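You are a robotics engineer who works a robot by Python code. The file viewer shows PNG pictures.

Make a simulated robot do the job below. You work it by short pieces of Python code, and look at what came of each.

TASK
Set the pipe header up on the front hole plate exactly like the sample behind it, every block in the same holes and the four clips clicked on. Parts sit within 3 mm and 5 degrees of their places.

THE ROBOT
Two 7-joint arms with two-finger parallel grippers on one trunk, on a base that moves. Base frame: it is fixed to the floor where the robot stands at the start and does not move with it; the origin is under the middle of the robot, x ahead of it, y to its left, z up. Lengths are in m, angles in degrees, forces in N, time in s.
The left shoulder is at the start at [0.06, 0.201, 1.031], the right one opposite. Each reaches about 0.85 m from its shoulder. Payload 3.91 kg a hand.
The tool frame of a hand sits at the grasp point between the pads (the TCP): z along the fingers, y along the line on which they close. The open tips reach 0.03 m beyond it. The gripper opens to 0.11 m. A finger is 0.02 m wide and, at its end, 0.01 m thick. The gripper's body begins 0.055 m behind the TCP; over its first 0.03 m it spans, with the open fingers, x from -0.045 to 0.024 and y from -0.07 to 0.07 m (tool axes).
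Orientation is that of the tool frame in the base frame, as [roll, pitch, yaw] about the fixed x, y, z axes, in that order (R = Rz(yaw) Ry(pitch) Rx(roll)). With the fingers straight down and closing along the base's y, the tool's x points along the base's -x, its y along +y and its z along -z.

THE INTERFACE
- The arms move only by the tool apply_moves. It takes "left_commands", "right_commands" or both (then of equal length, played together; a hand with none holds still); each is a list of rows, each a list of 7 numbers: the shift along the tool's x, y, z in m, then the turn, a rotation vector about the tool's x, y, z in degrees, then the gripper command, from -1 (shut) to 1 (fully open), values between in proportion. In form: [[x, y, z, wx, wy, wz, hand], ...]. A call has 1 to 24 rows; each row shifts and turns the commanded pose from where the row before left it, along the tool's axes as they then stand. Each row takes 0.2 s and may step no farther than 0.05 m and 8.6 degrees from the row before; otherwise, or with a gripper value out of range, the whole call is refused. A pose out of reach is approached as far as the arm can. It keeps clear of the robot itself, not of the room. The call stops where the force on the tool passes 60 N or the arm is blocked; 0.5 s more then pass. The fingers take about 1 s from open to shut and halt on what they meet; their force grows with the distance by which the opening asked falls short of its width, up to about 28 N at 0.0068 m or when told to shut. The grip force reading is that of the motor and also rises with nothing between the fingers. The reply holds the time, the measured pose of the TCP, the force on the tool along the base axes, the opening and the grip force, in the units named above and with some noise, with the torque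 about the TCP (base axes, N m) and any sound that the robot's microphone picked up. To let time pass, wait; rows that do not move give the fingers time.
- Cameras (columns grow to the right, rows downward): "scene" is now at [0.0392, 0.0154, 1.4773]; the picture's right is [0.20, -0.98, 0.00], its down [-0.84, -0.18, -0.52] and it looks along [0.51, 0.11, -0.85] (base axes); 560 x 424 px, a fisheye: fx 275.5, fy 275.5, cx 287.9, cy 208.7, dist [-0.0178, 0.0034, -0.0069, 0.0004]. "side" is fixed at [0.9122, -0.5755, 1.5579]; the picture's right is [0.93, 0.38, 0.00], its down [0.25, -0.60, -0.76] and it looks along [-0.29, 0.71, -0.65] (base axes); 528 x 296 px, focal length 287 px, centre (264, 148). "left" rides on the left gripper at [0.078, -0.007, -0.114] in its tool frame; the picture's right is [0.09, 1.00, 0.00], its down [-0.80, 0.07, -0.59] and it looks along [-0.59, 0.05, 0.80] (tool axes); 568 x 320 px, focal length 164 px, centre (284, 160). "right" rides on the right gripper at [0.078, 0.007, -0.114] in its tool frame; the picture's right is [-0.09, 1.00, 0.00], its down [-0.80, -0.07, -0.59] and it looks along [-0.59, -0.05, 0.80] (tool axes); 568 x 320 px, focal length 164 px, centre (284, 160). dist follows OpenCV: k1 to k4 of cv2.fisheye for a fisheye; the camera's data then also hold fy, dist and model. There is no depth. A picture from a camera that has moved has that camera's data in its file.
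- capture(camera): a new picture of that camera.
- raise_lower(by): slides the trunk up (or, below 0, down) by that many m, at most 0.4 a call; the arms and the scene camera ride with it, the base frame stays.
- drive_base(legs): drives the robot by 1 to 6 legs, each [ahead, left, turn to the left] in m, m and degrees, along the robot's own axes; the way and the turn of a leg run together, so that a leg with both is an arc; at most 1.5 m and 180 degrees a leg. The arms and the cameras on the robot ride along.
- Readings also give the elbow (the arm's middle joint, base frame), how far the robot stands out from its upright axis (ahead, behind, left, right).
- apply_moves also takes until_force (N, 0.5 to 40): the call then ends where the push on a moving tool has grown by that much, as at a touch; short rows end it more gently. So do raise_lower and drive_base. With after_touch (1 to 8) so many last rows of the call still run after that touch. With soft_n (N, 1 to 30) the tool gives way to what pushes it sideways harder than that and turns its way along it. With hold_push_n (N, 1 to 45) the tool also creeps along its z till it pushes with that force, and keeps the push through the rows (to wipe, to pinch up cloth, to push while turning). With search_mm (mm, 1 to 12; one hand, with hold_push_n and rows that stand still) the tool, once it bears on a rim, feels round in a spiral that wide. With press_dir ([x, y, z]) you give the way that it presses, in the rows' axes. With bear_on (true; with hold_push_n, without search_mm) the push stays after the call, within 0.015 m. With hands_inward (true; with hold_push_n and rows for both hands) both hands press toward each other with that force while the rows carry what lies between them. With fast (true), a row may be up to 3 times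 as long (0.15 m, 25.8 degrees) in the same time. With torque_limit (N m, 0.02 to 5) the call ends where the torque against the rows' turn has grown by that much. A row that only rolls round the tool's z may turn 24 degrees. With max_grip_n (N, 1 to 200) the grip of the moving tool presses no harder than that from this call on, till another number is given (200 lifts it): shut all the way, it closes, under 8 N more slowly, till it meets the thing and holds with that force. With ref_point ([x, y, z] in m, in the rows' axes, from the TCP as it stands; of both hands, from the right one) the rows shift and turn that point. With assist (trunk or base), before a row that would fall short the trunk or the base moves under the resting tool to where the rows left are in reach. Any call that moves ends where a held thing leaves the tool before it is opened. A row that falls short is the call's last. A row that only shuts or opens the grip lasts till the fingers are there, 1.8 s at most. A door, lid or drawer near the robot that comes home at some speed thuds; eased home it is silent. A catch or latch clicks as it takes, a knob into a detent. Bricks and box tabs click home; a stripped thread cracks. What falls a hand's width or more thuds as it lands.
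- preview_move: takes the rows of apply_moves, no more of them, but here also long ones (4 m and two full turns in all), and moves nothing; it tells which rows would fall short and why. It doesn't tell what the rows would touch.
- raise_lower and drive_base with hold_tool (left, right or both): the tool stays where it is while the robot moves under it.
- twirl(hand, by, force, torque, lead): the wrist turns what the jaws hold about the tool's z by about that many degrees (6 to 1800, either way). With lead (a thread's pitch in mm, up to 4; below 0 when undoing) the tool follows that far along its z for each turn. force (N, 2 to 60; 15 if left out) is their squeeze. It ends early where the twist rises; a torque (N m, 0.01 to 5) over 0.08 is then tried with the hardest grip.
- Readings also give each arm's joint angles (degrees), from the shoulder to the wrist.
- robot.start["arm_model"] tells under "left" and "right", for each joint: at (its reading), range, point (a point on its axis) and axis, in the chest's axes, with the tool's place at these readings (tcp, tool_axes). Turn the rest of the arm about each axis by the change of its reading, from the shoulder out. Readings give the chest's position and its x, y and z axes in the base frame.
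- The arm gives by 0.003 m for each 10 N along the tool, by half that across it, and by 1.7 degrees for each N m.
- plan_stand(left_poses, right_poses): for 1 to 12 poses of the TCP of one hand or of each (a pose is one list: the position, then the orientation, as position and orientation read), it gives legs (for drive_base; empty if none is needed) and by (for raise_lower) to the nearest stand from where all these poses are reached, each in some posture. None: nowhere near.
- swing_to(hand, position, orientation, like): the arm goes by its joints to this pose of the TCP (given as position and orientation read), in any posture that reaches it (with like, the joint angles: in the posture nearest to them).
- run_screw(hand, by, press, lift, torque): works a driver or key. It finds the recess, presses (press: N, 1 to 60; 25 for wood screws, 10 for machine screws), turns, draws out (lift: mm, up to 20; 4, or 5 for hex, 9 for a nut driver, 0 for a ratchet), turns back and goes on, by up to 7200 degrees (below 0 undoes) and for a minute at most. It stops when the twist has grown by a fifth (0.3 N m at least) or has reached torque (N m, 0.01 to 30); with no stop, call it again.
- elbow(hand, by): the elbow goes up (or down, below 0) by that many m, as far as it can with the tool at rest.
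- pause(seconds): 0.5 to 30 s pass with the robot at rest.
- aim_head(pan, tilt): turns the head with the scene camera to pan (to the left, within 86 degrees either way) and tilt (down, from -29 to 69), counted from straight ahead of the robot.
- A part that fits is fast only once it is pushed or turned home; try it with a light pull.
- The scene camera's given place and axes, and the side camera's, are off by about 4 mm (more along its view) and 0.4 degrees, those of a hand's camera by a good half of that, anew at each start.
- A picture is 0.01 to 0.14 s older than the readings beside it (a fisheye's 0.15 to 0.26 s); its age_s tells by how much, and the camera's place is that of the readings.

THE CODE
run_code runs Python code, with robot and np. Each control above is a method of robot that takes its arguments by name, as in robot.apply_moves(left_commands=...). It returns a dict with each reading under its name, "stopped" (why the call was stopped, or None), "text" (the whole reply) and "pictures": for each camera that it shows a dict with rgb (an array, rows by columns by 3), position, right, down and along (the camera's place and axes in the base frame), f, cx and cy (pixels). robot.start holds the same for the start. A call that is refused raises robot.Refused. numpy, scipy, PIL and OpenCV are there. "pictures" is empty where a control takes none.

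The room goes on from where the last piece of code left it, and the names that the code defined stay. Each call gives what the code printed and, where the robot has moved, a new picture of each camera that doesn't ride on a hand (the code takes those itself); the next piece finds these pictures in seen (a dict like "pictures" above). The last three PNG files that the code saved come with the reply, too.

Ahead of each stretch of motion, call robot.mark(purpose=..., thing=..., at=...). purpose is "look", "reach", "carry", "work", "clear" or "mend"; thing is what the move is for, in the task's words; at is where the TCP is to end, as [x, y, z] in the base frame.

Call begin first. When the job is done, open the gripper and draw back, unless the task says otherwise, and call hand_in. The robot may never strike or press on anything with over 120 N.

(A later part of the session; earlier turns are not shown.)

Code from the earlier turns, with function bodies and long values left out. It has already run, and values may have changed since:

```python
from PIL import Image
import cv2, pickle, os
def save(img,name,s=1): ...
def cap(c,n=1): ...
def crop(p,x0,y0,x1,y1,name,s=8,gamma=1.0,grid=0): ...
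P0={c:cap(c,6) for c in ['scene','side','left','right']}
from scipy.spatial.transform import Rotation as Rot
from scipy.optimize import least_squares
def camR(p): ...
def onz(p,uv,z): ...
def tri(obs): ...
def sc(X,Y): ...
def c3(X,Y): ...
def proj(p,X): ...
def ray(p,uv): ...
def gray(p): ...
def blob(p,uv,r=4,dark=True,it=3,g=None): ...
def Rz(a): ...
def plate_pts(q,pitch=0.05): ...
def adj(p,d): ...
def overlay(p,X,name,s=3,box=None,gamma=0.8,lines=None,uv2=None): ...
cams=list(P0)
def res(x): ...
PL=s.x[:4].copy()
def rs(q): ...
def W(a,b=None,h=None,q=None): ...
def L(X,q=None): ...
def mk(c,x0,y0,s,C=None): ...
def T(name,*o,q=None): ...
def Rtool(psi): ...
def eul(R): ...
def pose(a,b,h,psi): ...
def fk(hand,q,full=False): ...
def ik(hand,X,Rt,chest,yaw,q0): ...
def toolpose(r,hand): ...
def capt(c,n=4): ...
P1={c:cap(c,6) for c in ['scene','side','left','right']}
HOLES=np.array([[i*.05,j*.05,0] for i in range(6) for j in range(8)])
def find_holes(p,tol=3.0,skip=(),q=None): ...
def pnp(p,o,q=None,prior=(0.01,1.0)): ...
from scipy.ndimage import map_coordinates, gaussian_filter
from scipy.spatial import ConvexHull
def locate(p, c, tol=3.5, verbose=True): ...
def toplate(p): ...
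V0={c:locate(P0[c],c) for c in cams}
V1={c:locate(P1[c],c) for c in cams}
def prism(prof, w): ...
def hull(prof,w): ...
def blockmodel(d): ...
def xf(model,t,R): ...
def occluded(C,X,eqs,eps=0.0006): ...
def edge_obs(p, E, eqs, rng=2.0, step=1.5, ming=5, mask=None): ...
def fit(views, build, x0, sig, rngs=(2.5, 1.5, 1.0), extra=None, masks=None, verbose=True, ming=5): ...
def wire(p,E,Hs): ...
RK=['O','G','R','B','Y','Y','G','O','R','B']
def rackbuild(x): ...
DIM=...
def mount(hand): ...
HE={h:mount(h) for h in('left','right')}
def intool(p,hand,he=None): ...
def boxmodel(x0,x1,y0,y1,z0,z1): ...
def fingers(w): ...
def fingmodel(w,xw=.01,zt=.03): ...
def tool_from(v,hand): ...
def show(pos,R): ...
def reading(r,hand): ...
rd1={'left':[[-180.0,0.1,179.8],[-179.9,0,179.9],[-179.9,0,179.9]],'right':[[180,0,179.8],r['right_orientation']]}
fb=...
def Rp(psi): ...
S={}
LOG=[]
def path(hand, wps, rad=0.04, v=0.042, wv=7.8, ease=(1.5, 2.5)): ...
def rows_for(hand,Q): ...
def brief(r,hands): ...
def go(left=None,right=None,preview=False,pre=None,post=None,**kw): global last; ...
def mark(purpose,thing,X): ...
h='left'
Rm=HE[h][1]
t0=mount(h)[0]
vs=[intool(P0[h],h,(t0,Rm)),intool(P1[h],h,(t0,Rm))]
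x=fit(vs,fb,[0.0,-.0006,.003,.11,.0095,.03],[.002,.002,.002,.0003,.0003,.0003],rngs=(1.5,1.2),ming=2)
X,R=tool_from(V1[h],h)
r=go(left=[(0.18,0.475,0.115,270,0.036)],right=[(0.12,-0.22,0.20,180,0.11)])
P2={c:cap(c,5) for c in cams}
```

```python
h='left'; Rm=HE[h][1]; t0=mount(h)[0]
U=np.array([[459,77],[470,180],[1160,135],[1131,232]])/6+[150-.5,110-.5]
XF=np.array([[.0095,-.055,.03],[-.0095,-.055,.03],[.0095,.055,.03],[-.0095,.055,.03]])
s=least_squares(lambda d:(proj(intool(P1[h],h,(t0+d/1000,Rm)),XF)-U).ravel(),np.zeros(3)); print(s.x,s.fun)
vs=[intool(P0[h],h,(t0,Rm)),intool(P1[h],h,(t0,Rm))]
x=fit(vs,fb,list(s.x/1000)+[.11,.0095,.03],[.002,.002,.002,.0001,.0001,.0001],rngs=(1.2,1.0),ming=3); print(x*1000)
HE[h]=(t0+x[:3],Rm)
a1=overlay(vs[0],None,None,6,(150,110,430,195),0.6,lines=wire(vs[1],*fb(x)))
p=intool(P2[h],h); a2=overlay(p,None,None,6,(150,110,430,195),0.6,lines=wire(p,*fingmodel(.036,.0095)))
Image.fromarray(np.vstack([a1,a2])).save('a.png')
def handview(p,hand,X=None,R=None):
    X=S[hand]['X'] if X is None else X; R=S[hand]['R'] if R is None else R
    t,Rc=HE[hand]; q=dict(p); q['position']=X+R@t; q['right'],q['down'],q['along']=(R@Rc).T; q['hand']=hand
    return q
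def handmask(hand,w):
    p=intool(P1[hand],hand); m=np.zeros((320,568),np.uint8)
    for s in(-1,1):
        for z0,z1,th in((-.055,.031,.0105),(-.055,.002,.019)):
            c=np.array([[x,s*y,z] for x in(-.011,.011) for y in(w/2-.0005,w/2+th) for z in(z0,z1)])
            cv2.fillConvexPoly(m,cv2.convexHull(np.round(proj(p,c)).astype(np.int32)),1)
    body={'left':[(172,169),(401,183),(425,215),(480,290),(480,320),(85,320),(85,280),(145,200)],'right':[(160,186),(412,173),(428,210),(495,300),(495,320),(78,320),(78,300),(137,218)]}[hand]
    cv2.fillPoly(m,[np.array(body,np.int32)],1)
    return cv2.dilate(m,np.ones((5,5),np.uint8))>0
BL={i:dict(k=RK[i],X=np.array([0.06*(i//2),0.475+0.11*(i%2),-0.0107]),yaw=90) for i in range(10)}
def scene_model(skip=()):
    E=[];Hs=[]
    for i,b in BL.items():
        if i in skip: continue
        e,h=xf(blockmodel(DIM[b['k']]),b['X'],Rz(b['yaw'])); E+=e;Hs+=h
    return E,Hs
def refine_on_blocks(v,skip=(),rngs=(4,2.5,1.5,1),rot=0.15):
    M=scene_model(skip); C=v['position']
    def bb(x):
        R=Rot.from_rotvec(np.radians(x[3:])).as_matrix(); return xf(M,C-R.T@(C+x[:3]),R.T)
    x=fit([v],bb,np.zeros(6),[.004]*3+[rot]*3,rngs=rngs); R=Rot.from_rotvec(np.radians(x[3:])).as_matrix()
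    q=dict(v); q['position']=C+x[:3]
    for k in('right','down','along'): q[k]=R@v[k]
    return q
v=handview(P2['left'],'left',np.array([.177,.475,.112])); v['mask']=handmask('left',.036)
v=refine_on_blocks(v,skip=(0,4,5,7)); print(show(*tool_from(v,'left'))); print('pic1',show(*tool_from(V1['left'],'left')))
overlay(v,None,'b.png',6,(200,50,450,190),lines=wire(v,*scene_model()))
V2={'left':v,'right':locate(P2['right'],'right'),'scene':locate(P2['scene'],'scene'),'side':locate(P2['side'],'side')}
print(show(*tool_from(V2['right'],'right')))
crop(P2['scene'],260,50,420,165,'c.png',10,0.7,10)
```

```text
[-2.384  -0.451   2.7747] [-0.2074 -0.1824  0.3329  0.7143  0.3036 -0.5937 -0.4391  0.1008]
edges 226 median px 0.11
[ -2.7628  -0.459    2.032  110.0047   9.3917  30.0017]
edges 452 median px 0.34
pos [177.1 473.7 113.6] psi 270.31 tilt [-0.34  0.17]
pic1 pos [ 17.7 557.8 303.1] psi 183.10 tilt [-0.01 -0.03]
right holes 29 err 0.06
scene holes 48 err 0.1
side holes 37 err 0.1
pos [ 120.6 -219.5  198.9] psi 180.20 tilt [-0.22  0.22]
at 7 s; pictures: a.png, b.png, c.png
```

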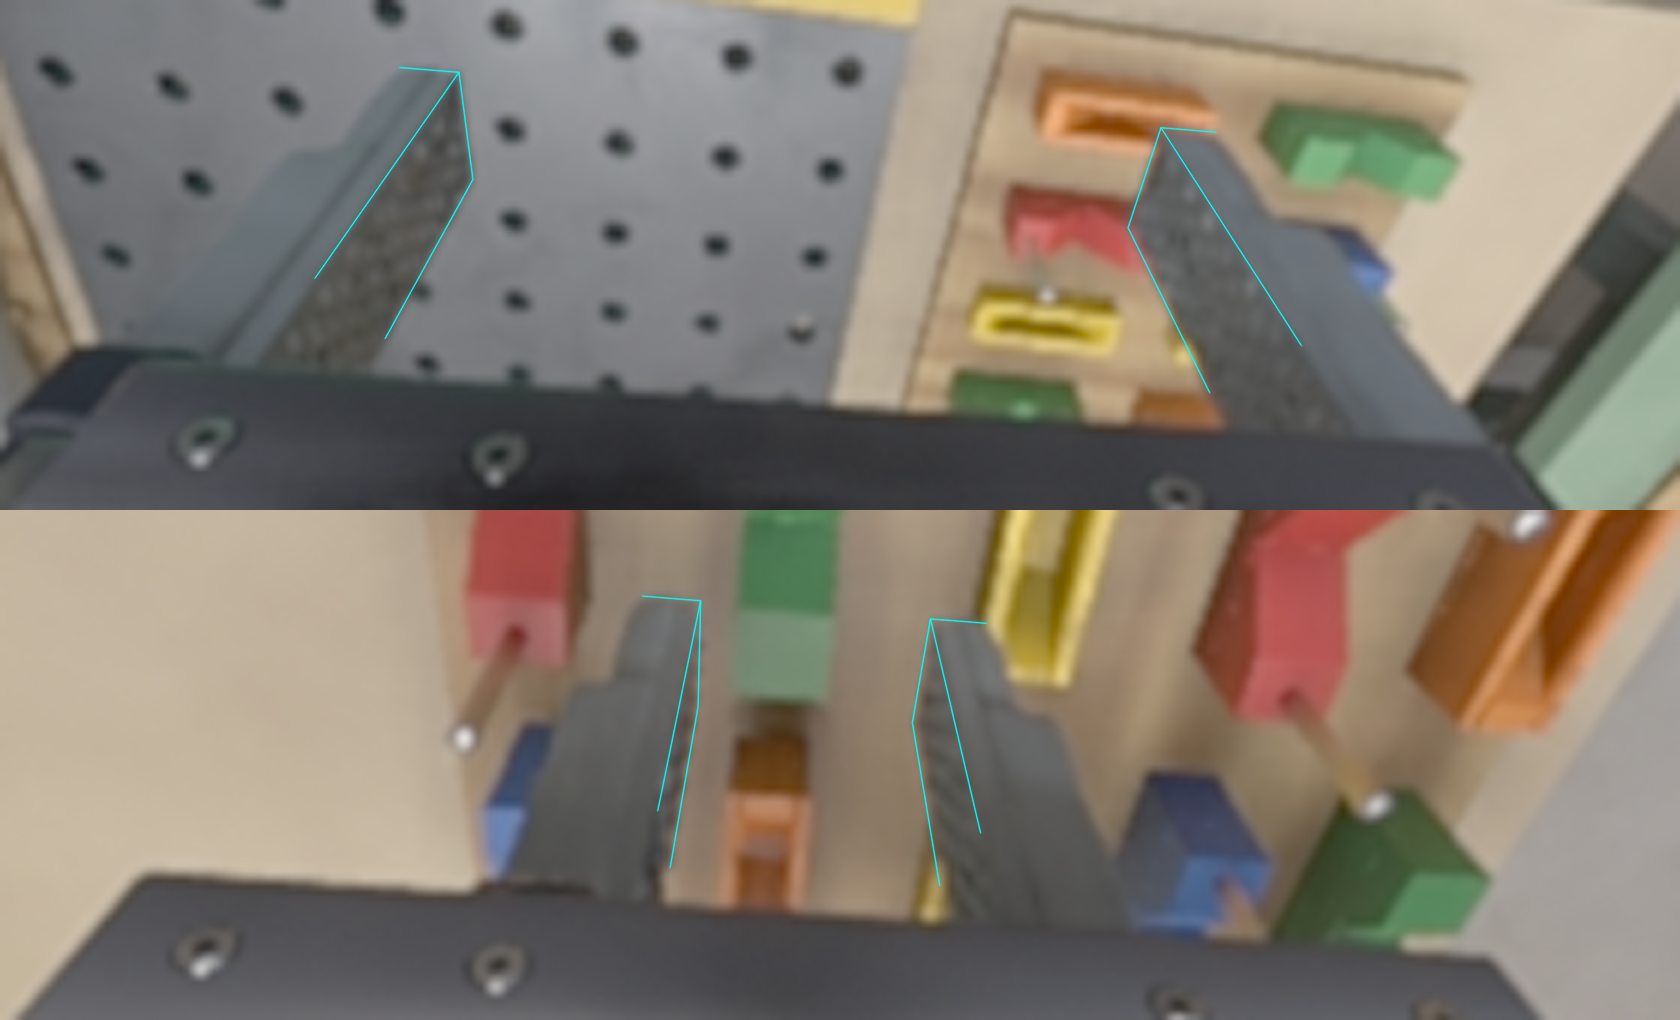

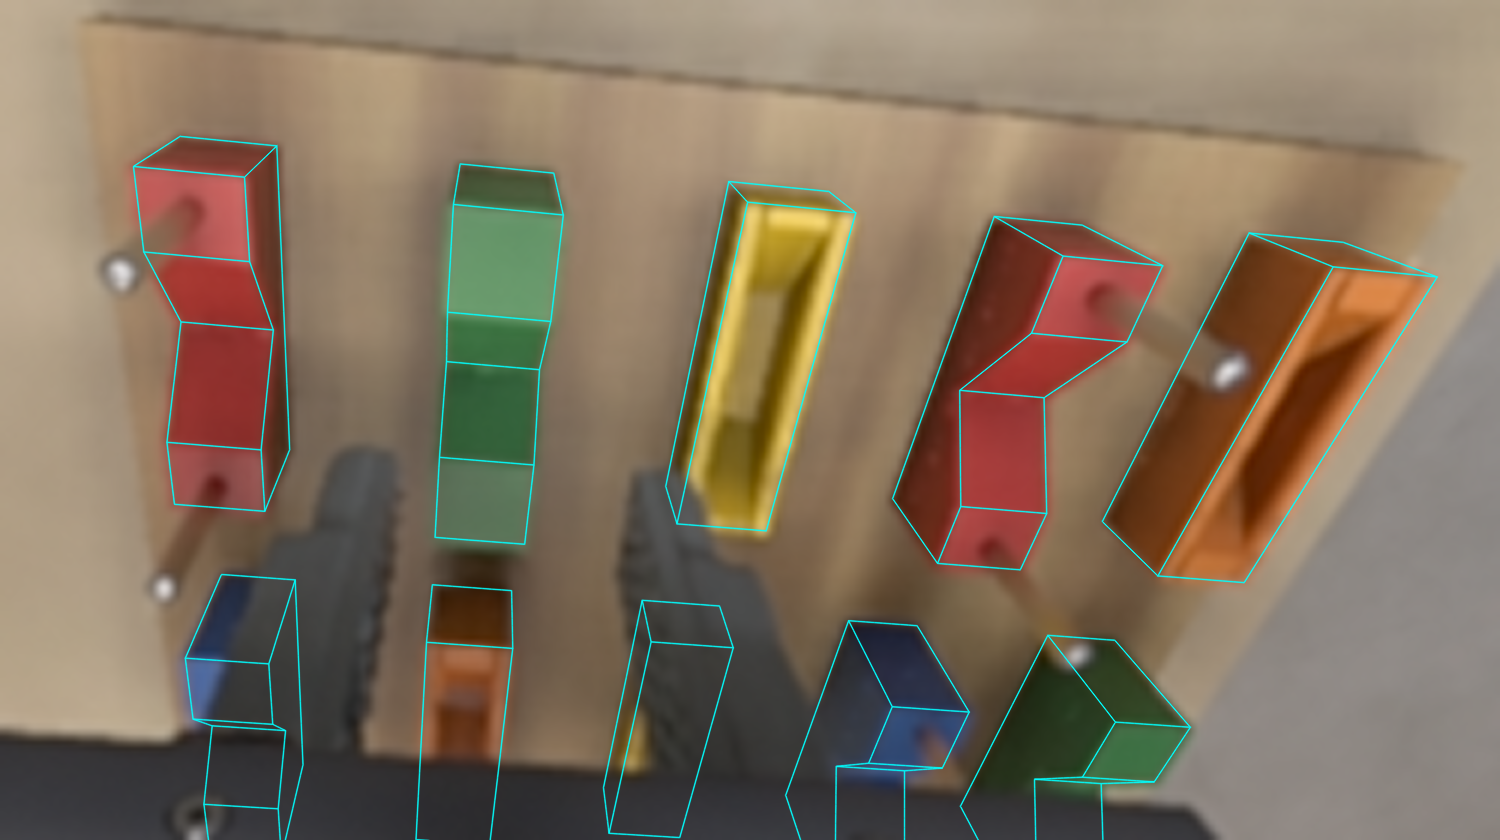

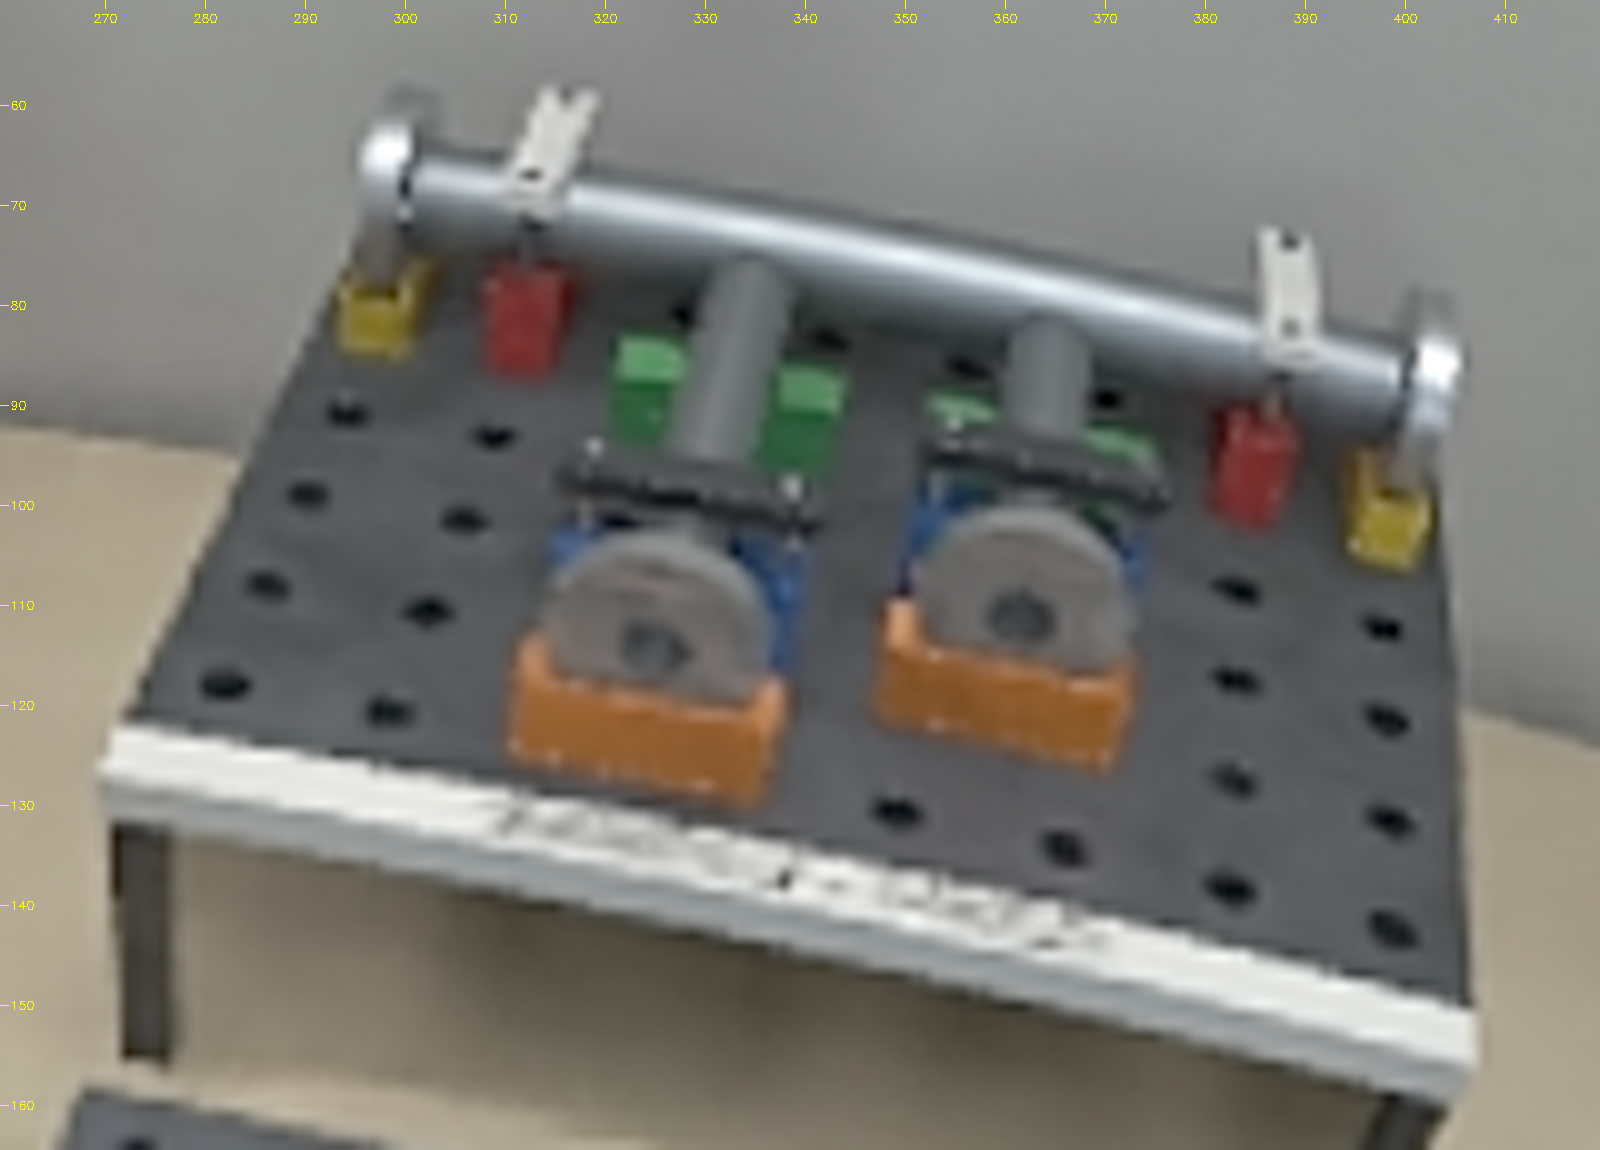

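```python
S['left']['X']=np.array([.1767,.4742,.1142])
SHUT=[[0,0,0,0,0,0,-1]]
mark('reach','green V block',(0.18,0.475,0.025))
r=go(left=[(0.18,0.475,0.075,270,0.036),(0.18,0.475,0.025,270,0.036)],post=SHUT,v=0.03)
G1=cap('left',3)
mark('carry','green V block',(0.15,0.125,0.036))
r=go(left=[(0.18,0.475,0.085,270,0,0.03),(0.15,0.125,0.085,270,0,0.05),(0.15,0.125,0.060,270,0)])
G2=cap('left',4); Gs=cap('side',3); Gc=cap('scene',3)
save(G2['rgb'],'a.png',3); crop(Gs,215,110,285,175,'b.png',14,0.8,10); crop(G1,220,90,350,190,'c.png',8,0.8,10)
```

```text
left t 9.4 stop None | read pos [179.3 475.6  20.3] psi 270.22 tilt [-0.1 -0. ] | F [-0.6  0.9  0.5] M [ 0.04 -0.04  0.02] w 0.0219 gf 27.8 q [  1  36 -11  94 -18  48  89]
  >> ["left joints allow a turn about the tool's z of: [290.0, -140.0]"]
left t 12.3 stop None | read pos [150.4 124.6  53.5] psi 270.22 tilt [-0.1 -0. ] | F [ 0.8 -1.3 -2.3] M [0.03 0.03 0.01] w 0.0219 gf 27.6 q [-38  50  -3  88 -17  55 133]
  >> ["left joints allow a turn about the tool's z of: [340.0, -90.0]"]
at 12 s; pictures: scene, side, a.png, b.png, c.png
```

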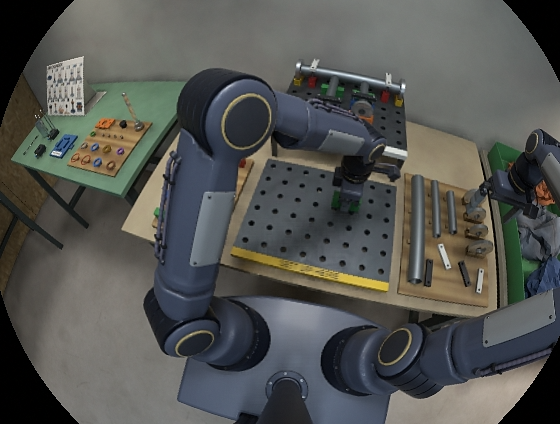

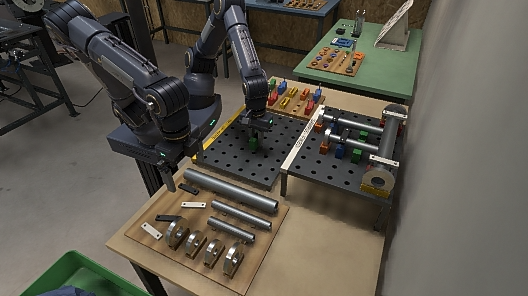

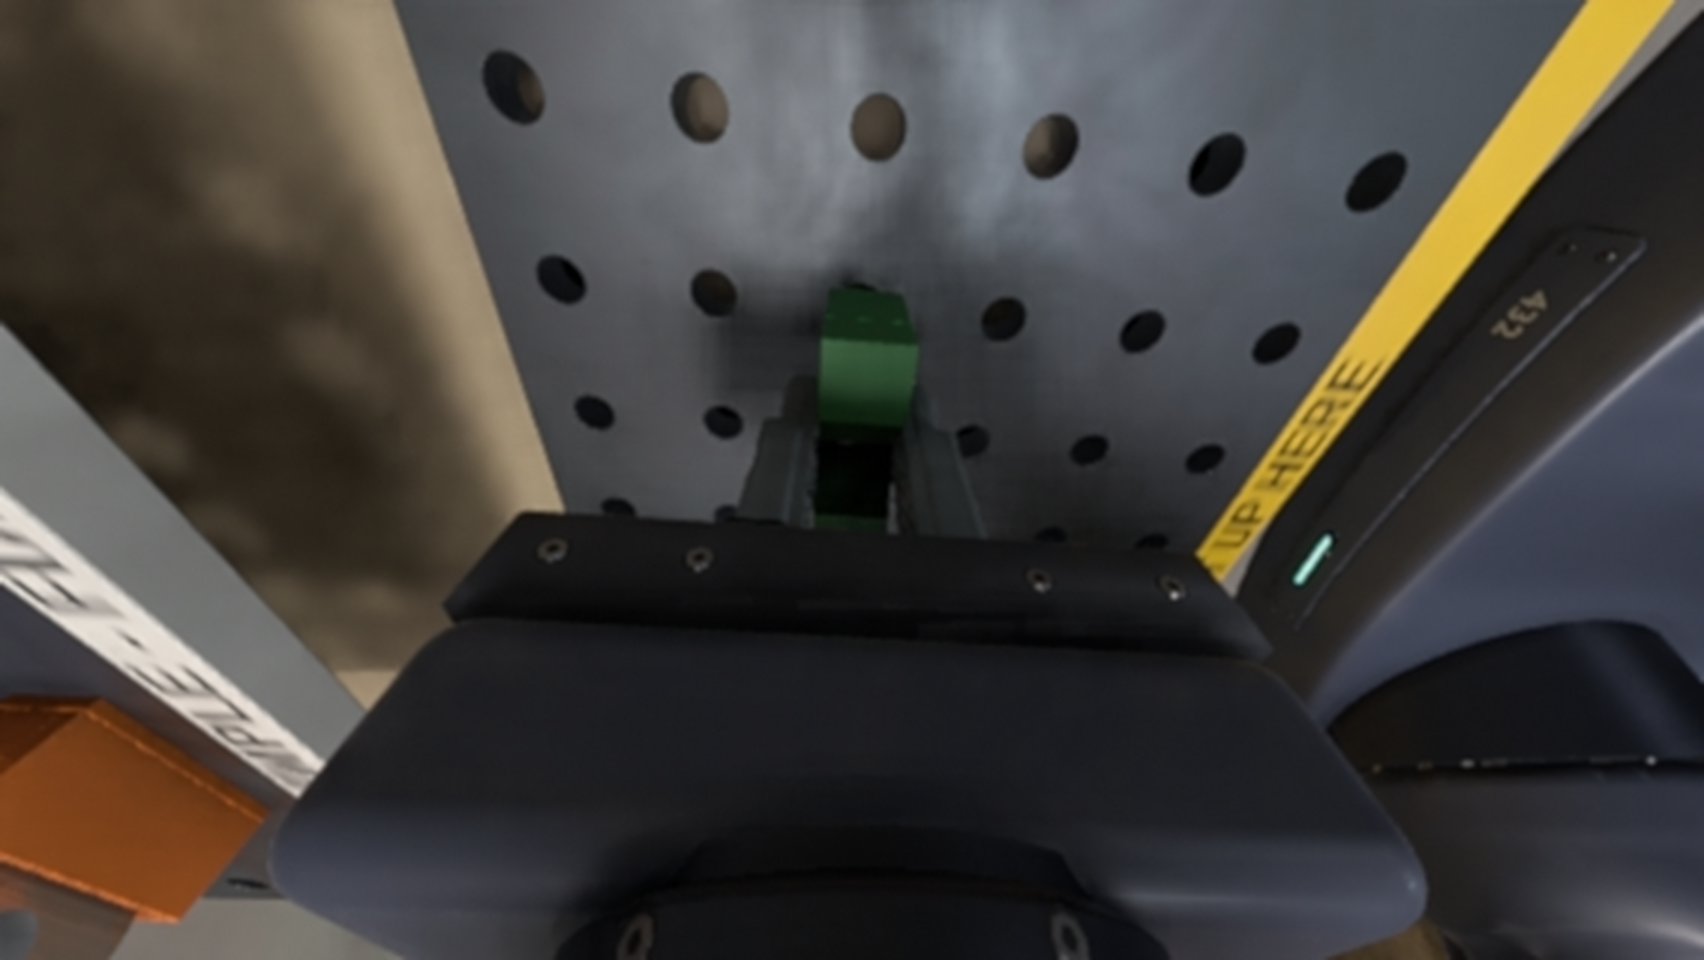

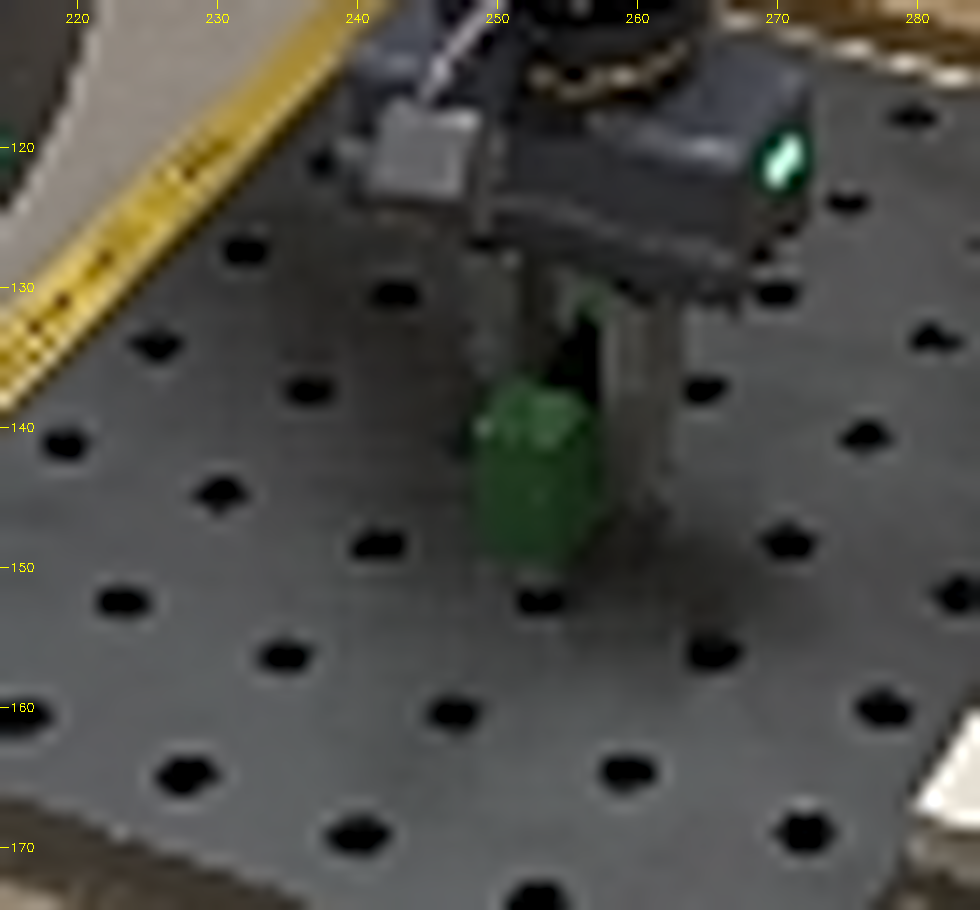

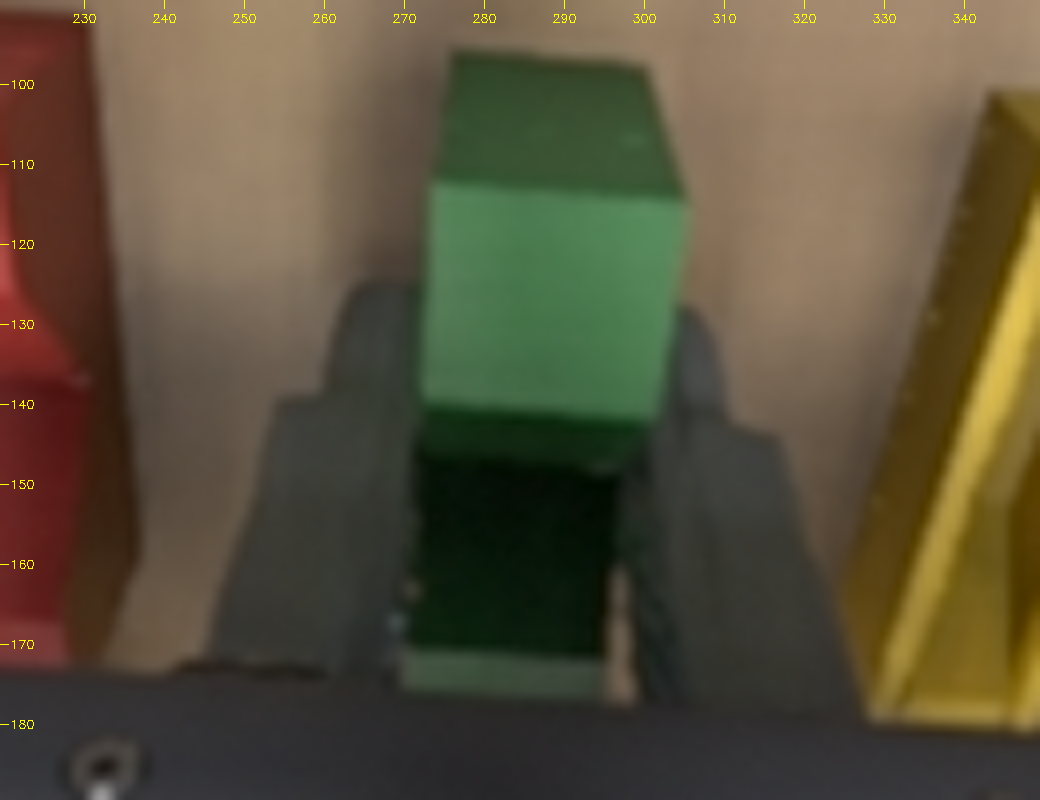

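```python
def profile_peak(img,u,n,rng,ming=3):
    ss=np.arange(-rng-.5,rng+.51,0.125); t=np.array([-n[1],n[0]]); Q=u+ss[:,None]*n
    pr=np.mean([np.stack([map_coordinates(img[...,k],[Q[:,1]+o*t[1],Q[:,0]+o*t[0]],order=1) for k in range(3)],1) for o in(-.5,0,.5)],0)
    g=gaussian_filter(np.linalg.norm(pr[8:]-pr[:-8],axis=1),2,mode='nearest'); s2=ss[4:-4]
    pk=[j for j in range(1,len(g)-1) if g[j]>=g[j-1] and g[j]>g[j+1] and g[j]>ming]
    if not pk: return None,0
    j=max(pk,key=lambda j:g[j]*np.exp(-(s2[j]/rng)**2)); den=g[j-1]-2*g[j]+g[j+1]
    return u+n*(s2[j]+0.125*(0.5*(g[j-1]-g[j+1])/den if den else 0)),g[j]
HR=0.0068
def refine_on_holes(v,occ=(),rngs=(4,2.5,1.5,1.2),prior=(.003,.25),verbose=True,extra=None):
    img=gaussian_filter(v['rgb'],(0.6,0.6,0)); H,Wd=img.shape[:2]; eqs=[ConvexHull(h).equations for h in occ]
    th=np.linspace(0,2*np.pi,20,endpoint=False); dirs=np.c_[np.cos(th),np.sin(th),0*th]; x=np.r_[np.zeros(6),HR]
    CEN=HOLES if extra is None else np.vstack([HOLES,extra])
    for rng in rngs:
        p=adj(v,x[:6]); A=[];Dd=[];U=[];N=[];Wt=[];nh=0
        for c in CEN:
            if ((c-p['position'])@camR(p))[2]<0.03: continue
            X=c+x[6]*dirs; u=proj(p,X)
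            if u.min()<4 or u[:,0].max()>Wd-5 or u[:,1].max()>H-5: continue
            if 'mask' in v and v['mask'][u[:,1].astype(int),u[:,0].astype(int)].any(): continue
            if occluded(p['position'],c+(x[6]+.002)*dirs,eqs,-0.001).any(): continue
            t=np.roll(u,-1,0)-np.roll(u,1,0); t/=np.linalg.norm(t,axis=1)[:,None]; nn=np.c_[t[:,1],-t[:,0]]; nh+=1
            rr=np.linalg.norm(u-u.mean(0),axis=1).min()
            for k in range(20):
                m,g=profile_peak(img,u[k],nn[k],min(rng,max(1.2,rr)),2)
                if m is not None: A.append(c);Dd.append(dirs[k]);U.append(m);N.append(nn[k]);Wt.append(np.sqrt(min(1,g/12)))
        if nh<3: print('too few holes',nh); return None
        A,Dd,U,N,Wt=map(np.array,(A,Dd,U,N,Wt))
        f=lambda x:np.r_[((proj(adj(v,x[:6]),A+x[6]*Dd)-U)*N).sum(1)*Wt/0.3,x[:3]/prior[0],x[3:6]/prior[1],(x[6]-HR)/.0003]
        s=least_squares(f,x,loss='soft_l1',x_scale=[.001]*3+[.1]*3+[.001]); x=s.x
    if verbose: print('holes',nh,'px',round(np.median(abs(s.fun))*.3,2),'r',round(x[6]*1000,2))
    return adj(v,x[:6])
def rings(cs,r=HR):
    th=np.linspace(0,2*np.pi,25); return [c+r*np.c_[np.cos(th),np.sin(th),0*th] for c in cs]
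for k in 'RGB': DIM[k]['w']=.022
v=handview(G2,'left'); v['mask']=handmask('left',.022)
held=xf(blockmodel(DIM['G']),np.array([.15,.125,.024]),Rz(90))
v=refine_on_holes(v,occ=held[1]); print(show(*tool_from(v,'left')))
RTB=np.diag([1.,-1,-1])
def heldbuild(k,x,dims=None):
    return xf(blockmodel(dims or DIM[k]),x[:3],Rot.from_rotvec(np.radians(x[3:6])).as_matrix()@RTB)
p1=intool(G1,'left'); p1['mask']=np.zeros((320,568),bool); p1['mask'][174:]=True
p1['occ']=fingers(.0225)[1]
dk=list(DIM['G'])
xb=fit([p1],lambda x:heldbuild('G',x,dict(zip(dk,x[6:]))),[0,0,.036,0,0,0]+[DIM['G'][k] for k in dk],[.002,.001,.002,.2,.2,.2,.0007,.0002,.001,.001,.001],rngs=(4,2.5,1.5,1),ming=2)
print(xb[:3]*1000,xb[3:6],dict(zip(dk,np.round(xb[6:]*1000,1))))
M=heldbuild('G',xb,dict(zip(dk,xb[6:])))
overlay(p1,None,'a.png',8,(220,85,350,190),0.6,lines=wire(p1,*M))
Xt,Rt=tool_from(v,'left'); print('block bottom centre',(Xt+Rt@xb[:3])*1000)
overlay(v,None,'b.png',5,(150,10,480,190),0.6,lines=wire(v,*xf(M,Xt,Rt))+rings(HOLES[np.abs(HOLES[:,1]-.125)<.1]));
```

```text
holes 14 px 0.19 r 7.65
pos [150.1 123.   59.1] psi 270.25 tilt [-0.2   0.16]
edges 170 median px 0.12
[-0.6988 -0.259  35.2543] [ 0.3316 -0.1217  0.4727] {'L': np.float64(71.5), 'w': np.float64(21.7), 'H': np.float64(41.1), 'v': np.float64(14.9), 'd': np.float64(15.0)}
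block bottom centre [150.2724 123.7699  23.8501]
at 12 s; pictures: a.png, b.png
```

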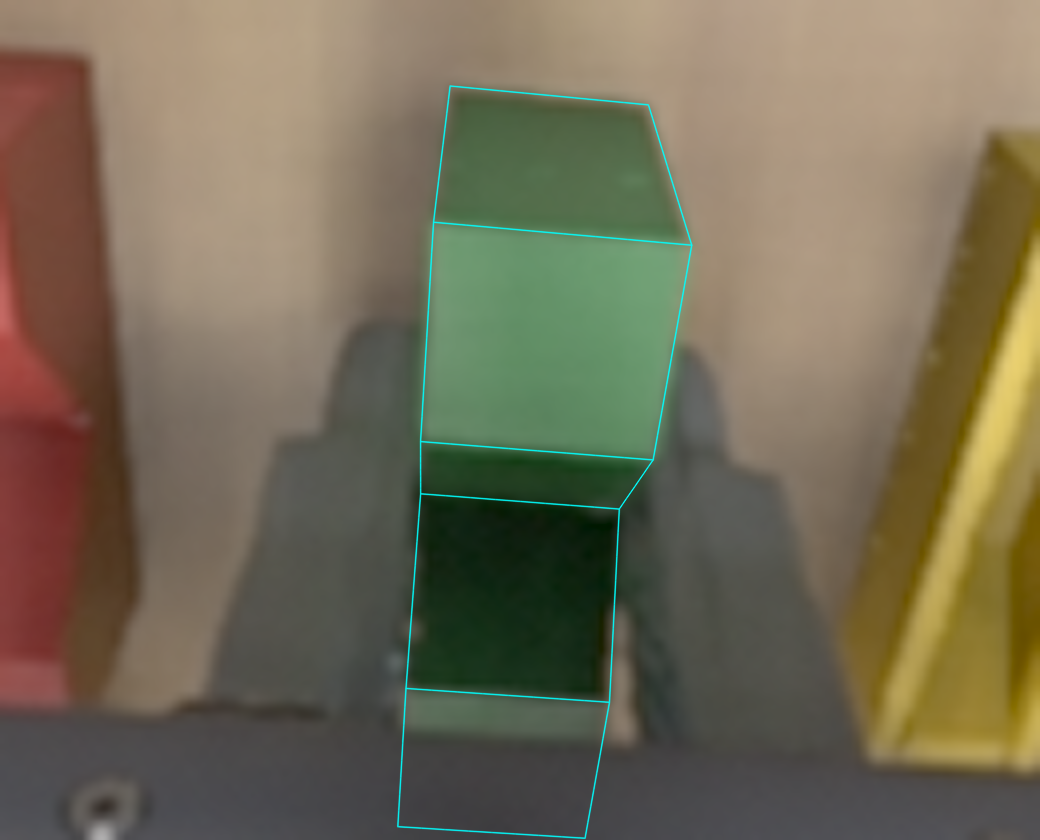

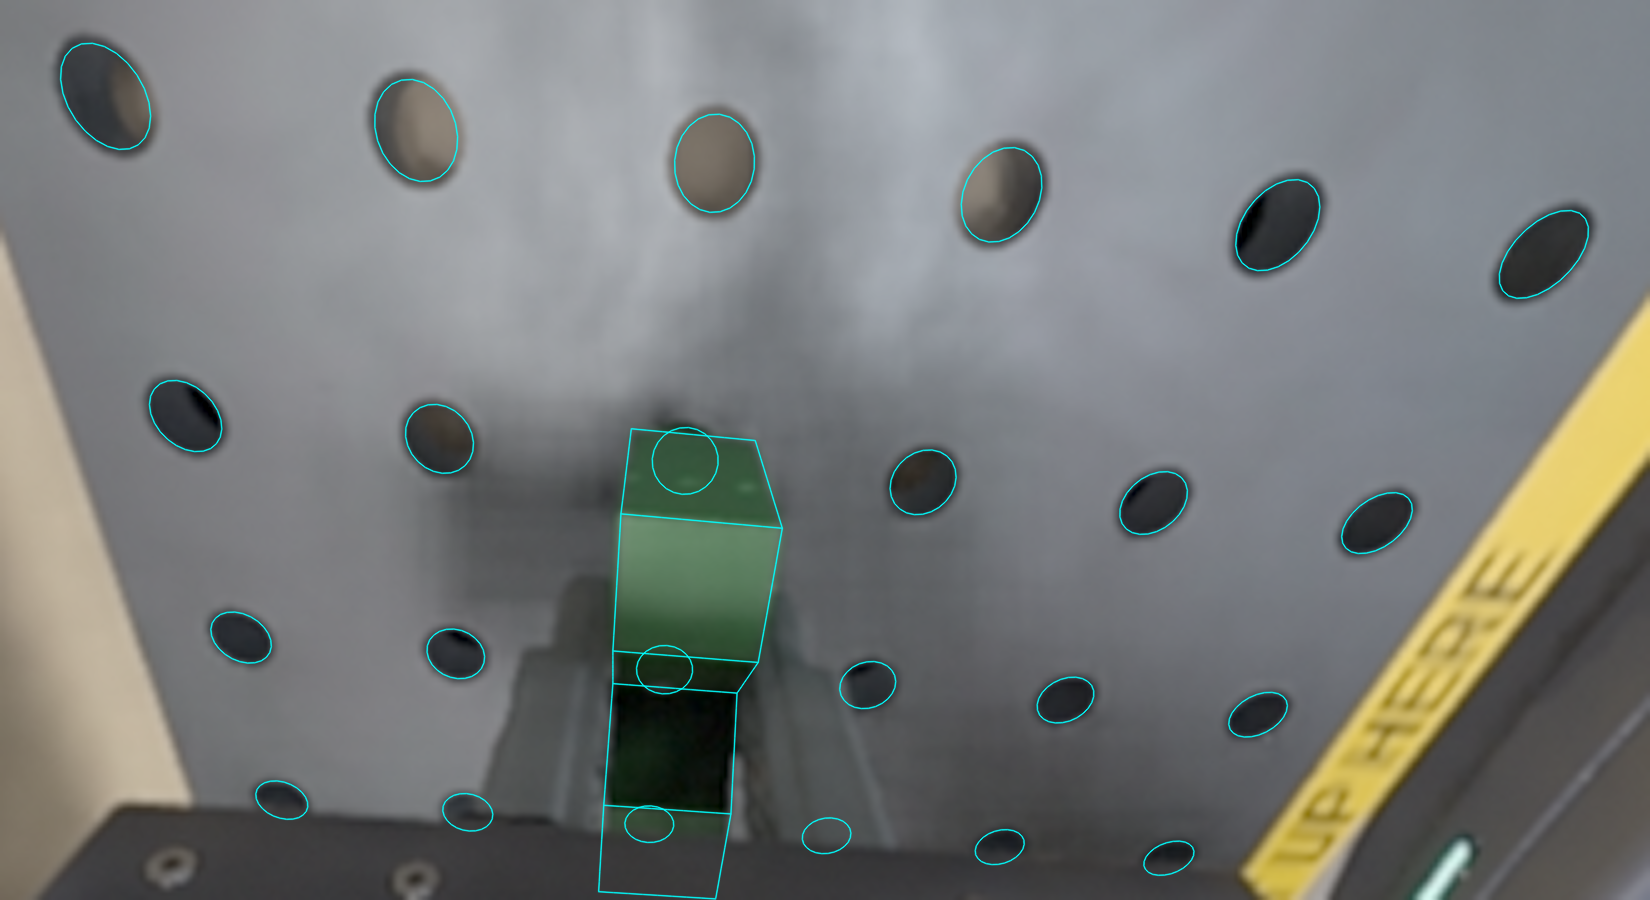

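```python
HR=0.0078
DIM['G']=dict(L=.0718,w=.022,H=.041,v=.015,d=.015); DIM['B']=dict(DIM['G']); DIM['R']=dict(L=.0718,w=.022,H=.035,v=.020,d=.020)
S['left']['X']=Xt.copy()
tx=np.array([.15,.125,0])-Rt@xb[:3]; print(tx)
def downrows(hand,target,steps,w):
    Q=[np.r_[target[0],target[1],z,target[3] if len(target)>3 else S[hand]['psi'],w] for z in steps]
    return Q
def play(hand,Q,post=None,**kw):
    global last
    last=robot.apply_moves(**{hand+'_commands':rows_for(hand,Q)+(post or [])},**kw); q=Q[-1]
    S[hand]=dict(X=np.array(q[:3]),R=Rp(q[3]),psi=q[3],w=(q[4] if not post else (post[-1][6]+1)*.055))
    LOG.append((hand,dict(S[hand]),reading(last,hand),last['stopped'])); brief(last,[hand]); return last
HOLD=[[0,0,0,0,0,0,-1]]*2
r=play('left',downrows('left',tx,tx[2]+np.array([.021,.017,.013,.009,.005,.002,0,-.0015]),0),until_force=12)
G3=cap('left',3); save(G3['rgb'],'a.png',3)
```

```text
[0.1499 0.1242 0.0353]
left t 14.1 stop None | read pos [151.1 125.5  31.8] psi 270.22 tilt [-0. -0.] | F [-1.7  0.6  4.8] M [0.04 0.   0.01] w 0.0219 gf 27.9 q [-37  52  -4  89 -17  52 134]
  >> ["left joints allow a turn about the tool's z of: [340.0, -90.0]"]
at 14 s; pictures: scene, side, a.png
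```

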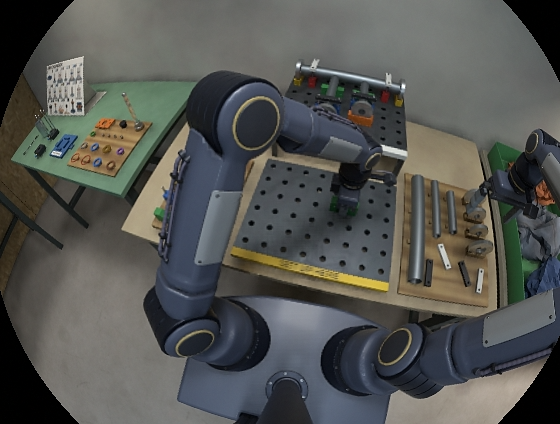

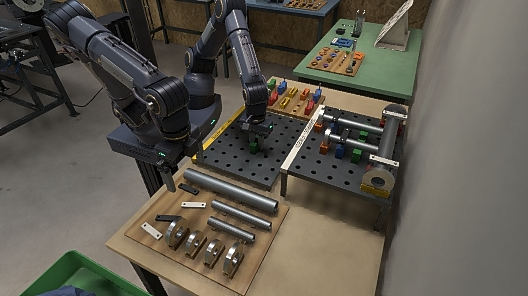

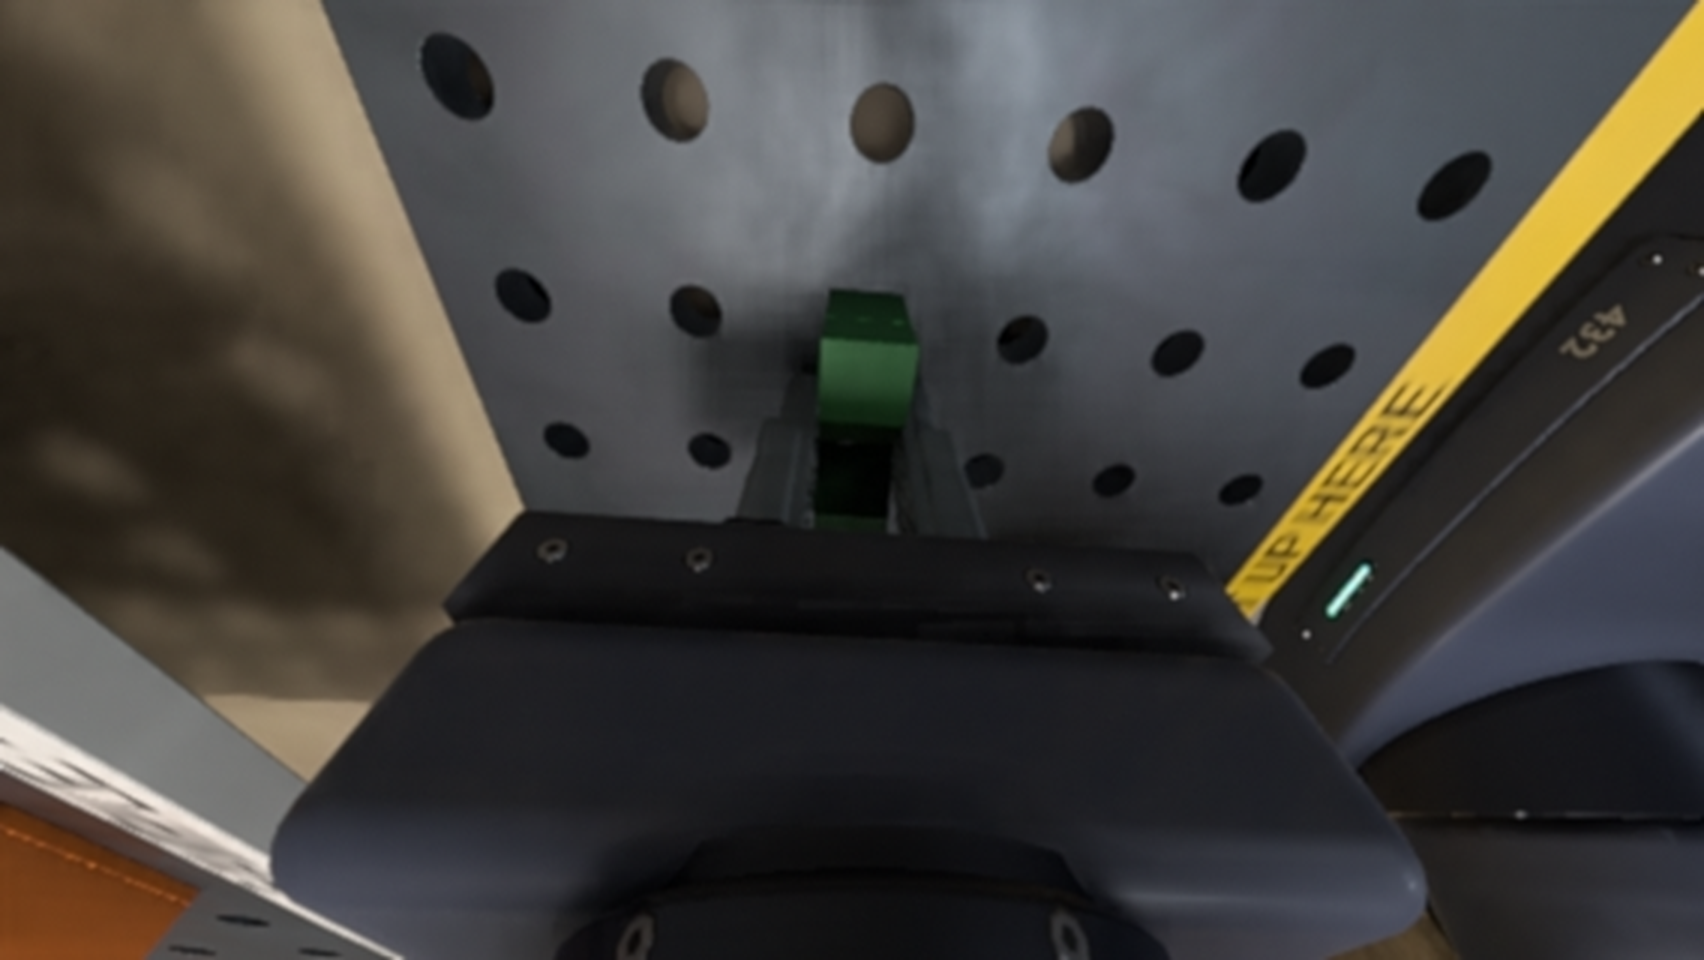

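```python
v=handview(G3,'left'); v['mask']=handmask('left',.022)
v=refine_on_holes(v,occ=xf(blockmodel(DIM['G']),np.array([.15,.125,0]),Rz(90))[1]); Xt,Rt=tool_from(v,'left'); print(show(Xt,Rt),'block',(Xt+Rt@xb[:3])*1000)
BL[6].update(X=np.array([.15,.125,0]),yaw=90)
for i in BL:
    if i!=6: BL[i]['X'][2]=-0.011
def boxpts(lo,hi,d=0.005):
    ax=[np.linspace(l,h,max(2,int(np.ceil((h-l)/d))+1)) for l,h in zip(lo,hi)]
    G=np.stack(np.meshgrid(*ax,indexing='ij'),-1).reshape(-1,3)
    return G[((abs(G-lo)<1e-9)|(abs(G-hi)<1e-9)).any(1)]
def handpts(w):
    P_=[boxpts((-.045,-.075,-.085),(.024,.075,-.055),.008),boxpts((-.05,-.08,-.14),(.1,.08,-.09),.02)]
    for s in(-1,1):
        for z0,z1,th in((-.055,.03,.0105),(-.055,.004,.018)):
            y=sorted([s*w/2,s*(w/2+th)]); P_.append(boxpts((-.0105,y[0],z0),(.0105,y[1],z1),.007))
    return np.vstack(P_)
def blockboxes(k):
    d=DIM[k]; B=[((-d['L']/2,-d['w']/2,0),(d['L']/2,d['w']/2,d['H']))]
    if k in 'RB': B+=[((s*.029-.003,-.003,0),(s*.029+.003,.003,.082 if k=='R' else .075)) for s in(-1,1)]
    return B
OTHER={}
def obstacles(skip=()):
    O=[('plate',(-.045,-.025,-.03),(.275,.375,0)),('rack',(-.03,.42,-.03),(.27,.64,-.011)),('sample',(.308,-.027,-.03),(.64,.377,.102)),('sample flange',(.34,.185,.1),(.44,.265,.18)),('sample flange 2',(.39,.085,.1),(.47,.165,.18)),('tray',(-.04,-.36,-.03),(.36,-.06,-.0255))]
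    for i,b in BL.items():
        if i in skip: continue
        for lo,hi in blockboxes(b['k']):
            c=np.array([lo,hi])@Rz(b['yaw']).T+b['X']; O.append((b['k']+str(i),c.min(0),c.max(0)))
    O+=[(n,lo,hi) for n,(lo,hi) in OTHER.items() if n not in skip]
    return [(n,np.array(l),np.array(h)) for n,l,h in O]
def clearance(q,pts,O):
    X=pts@Rp(q[3]).T+q[:3]; best=(9,None); lo,hi=X.min(0),X.max(0)
    for n,l,h in O:
        if np.linalg.norm(np.maximum(0,np.maximum(l-hi,lo-h)))>0.05: continue
        d=np.linalg.norm(np.maximum(0,np.maximum(l-X,X-h)),axis=1).min()
        if d<best[0]: best=(d,n)
    return best
def transfer(hand,end,w,load=None,skip=(),Hmin=0.06,margin=0.013,wgrip=None,up=0.03,down=0.02,rad=0.035,via=None):
    # lowest arc from where the hand is to end=(a,b,h,psi) that keeps the margin outside its two upright stretches
    s=S[hand]; O=obstacles(skip); w0=s['w']
    for H in np.arange(max(Hmin,s['X'][2]+up+.012,end[2]+down+.008),0.3,0.006):
        r1=min(rad+.02,H-s['X'][2]-up); r2=min(rad+.02,H-end[2]-down)
        wps=[(s['X'][0],s['X'][1],H,s['psi'],w0,r1)]+([(via[0],via[1],H,via[2],w,0.1)] if via else [])+[(end[0],end[1],H,end[3],w,r2),(end[0],end[1],end[2],end[3],w)]
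        sm,n=path(hand,wps,ease=(0,0)); worst=(9,None)
        for q in sm(n*4):
            off=min(np.linalg.norm(q[:2]-s['X'][:2]),np.linalg.norm(q[:2]-end[:2]))
            if off<0.0015: continue
            pts=handpts(wgrip or q[4]); pts=pts if load is None else np.vstack([pts,load])
            c=clearance(q,pts,O); c=(c[0]-min(margin,0.002+off*0.5),c[1])
            if c[0]<worst[0]: worst=c
        if worst[0]>=0: print('arc height',round(H,3),'tightest',worst[1]); return wps
    raise Exception('no arc: %s'%(worst,))
def heldpts(k,zb):
    P_=[boxpts(lo,hi) for lo,hi in blockboxes(k)]+[boxpts((s*.025-.008,-.008,-.017),(s*.025+.008,.008,0)) for s in(-1,1)]
    return np.vstack(P_)@RTB+[0,0,zb]
NAME={'G':'green V block','B':'blue V block with pins','R':'red V block with pins','O':'orange slot block','Y':'yellow slot block'}
WO=0.036; gopen=lambda w:[[0,0,0,0,0,0,w/.055-1]]
def release(hand,thing,w=WO):
    global last
    mark('clear',thing,S[hand]['X']+[0,0,.04])
    last=robot.apply_moves(**{hand+'_commands':gopen(w)}); S[hand]['w']=w
def fetch_block(i,zb=0.0355):
    b=BL[i]; end=np.r_[b['X'][:2],b['X'][2]+zb,270]
    wps=transfer('left',end,WO,down=0.035)
    mark('reach',NAME[b['k']],end)
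    go(left=wps,post=SHUT)
    p=intool(cap('left',3),'left'); p['mask']=np.zeros((320,568),bool); p['mask'][174:]=True; p['occ']=fingers(DIM[b['k']]['w']+.0005)[1]
    b['pic']=p; b['zb']=zb
    x=fit([p],lambda x:heldbuild(b['k'],x),[0,-.0003,zb,.3,0,.4],[.002,.0007,.0007,.2,.2,.3],rngs=(3,2,1.2),ming=2); b['xb']=x
    print('in hand',np.round(x[:3]*1000,1),np.round(x[3:],2))
    return overlay(p,None,None,6,(235,75,335,185),0.6,lines=wire(p,*heldbuild(b['k'],x)))
release('left','green V block'); print(last['left_gripper_width'])
a=fetch_block(4,0.0345); Image.fromarray(a).resize((1000,1100)).save('a.png')
```

```text
holes 14 px 0.2 r 7.71
pos [149.9 124.1  36.4] psi 270.21 tilt [-0.14  0.15] block [150.0675 124.9176   1.1101]
0.0359
arc height 0.088 tightest G6
left t 19.9 stop None | read pos [120.  477.1  20.5] psi 270.22 tilt [0.1 0.1] | F [-0.8  0.2 -0.3] M [-0.04  0.01 -0.02] w 0.0219 gf 28.1 q [  0  29 -14 108 -20  42  89]
  >> ["left joints allow a turn about the tool's z of: [290.0, -150.0]"]
edges 119 median px 0.16
in hand [-0.9 -0.1 33.7] [0.32 0.19 0.33]
at 20 s; pictures: scene, side, a.png
```

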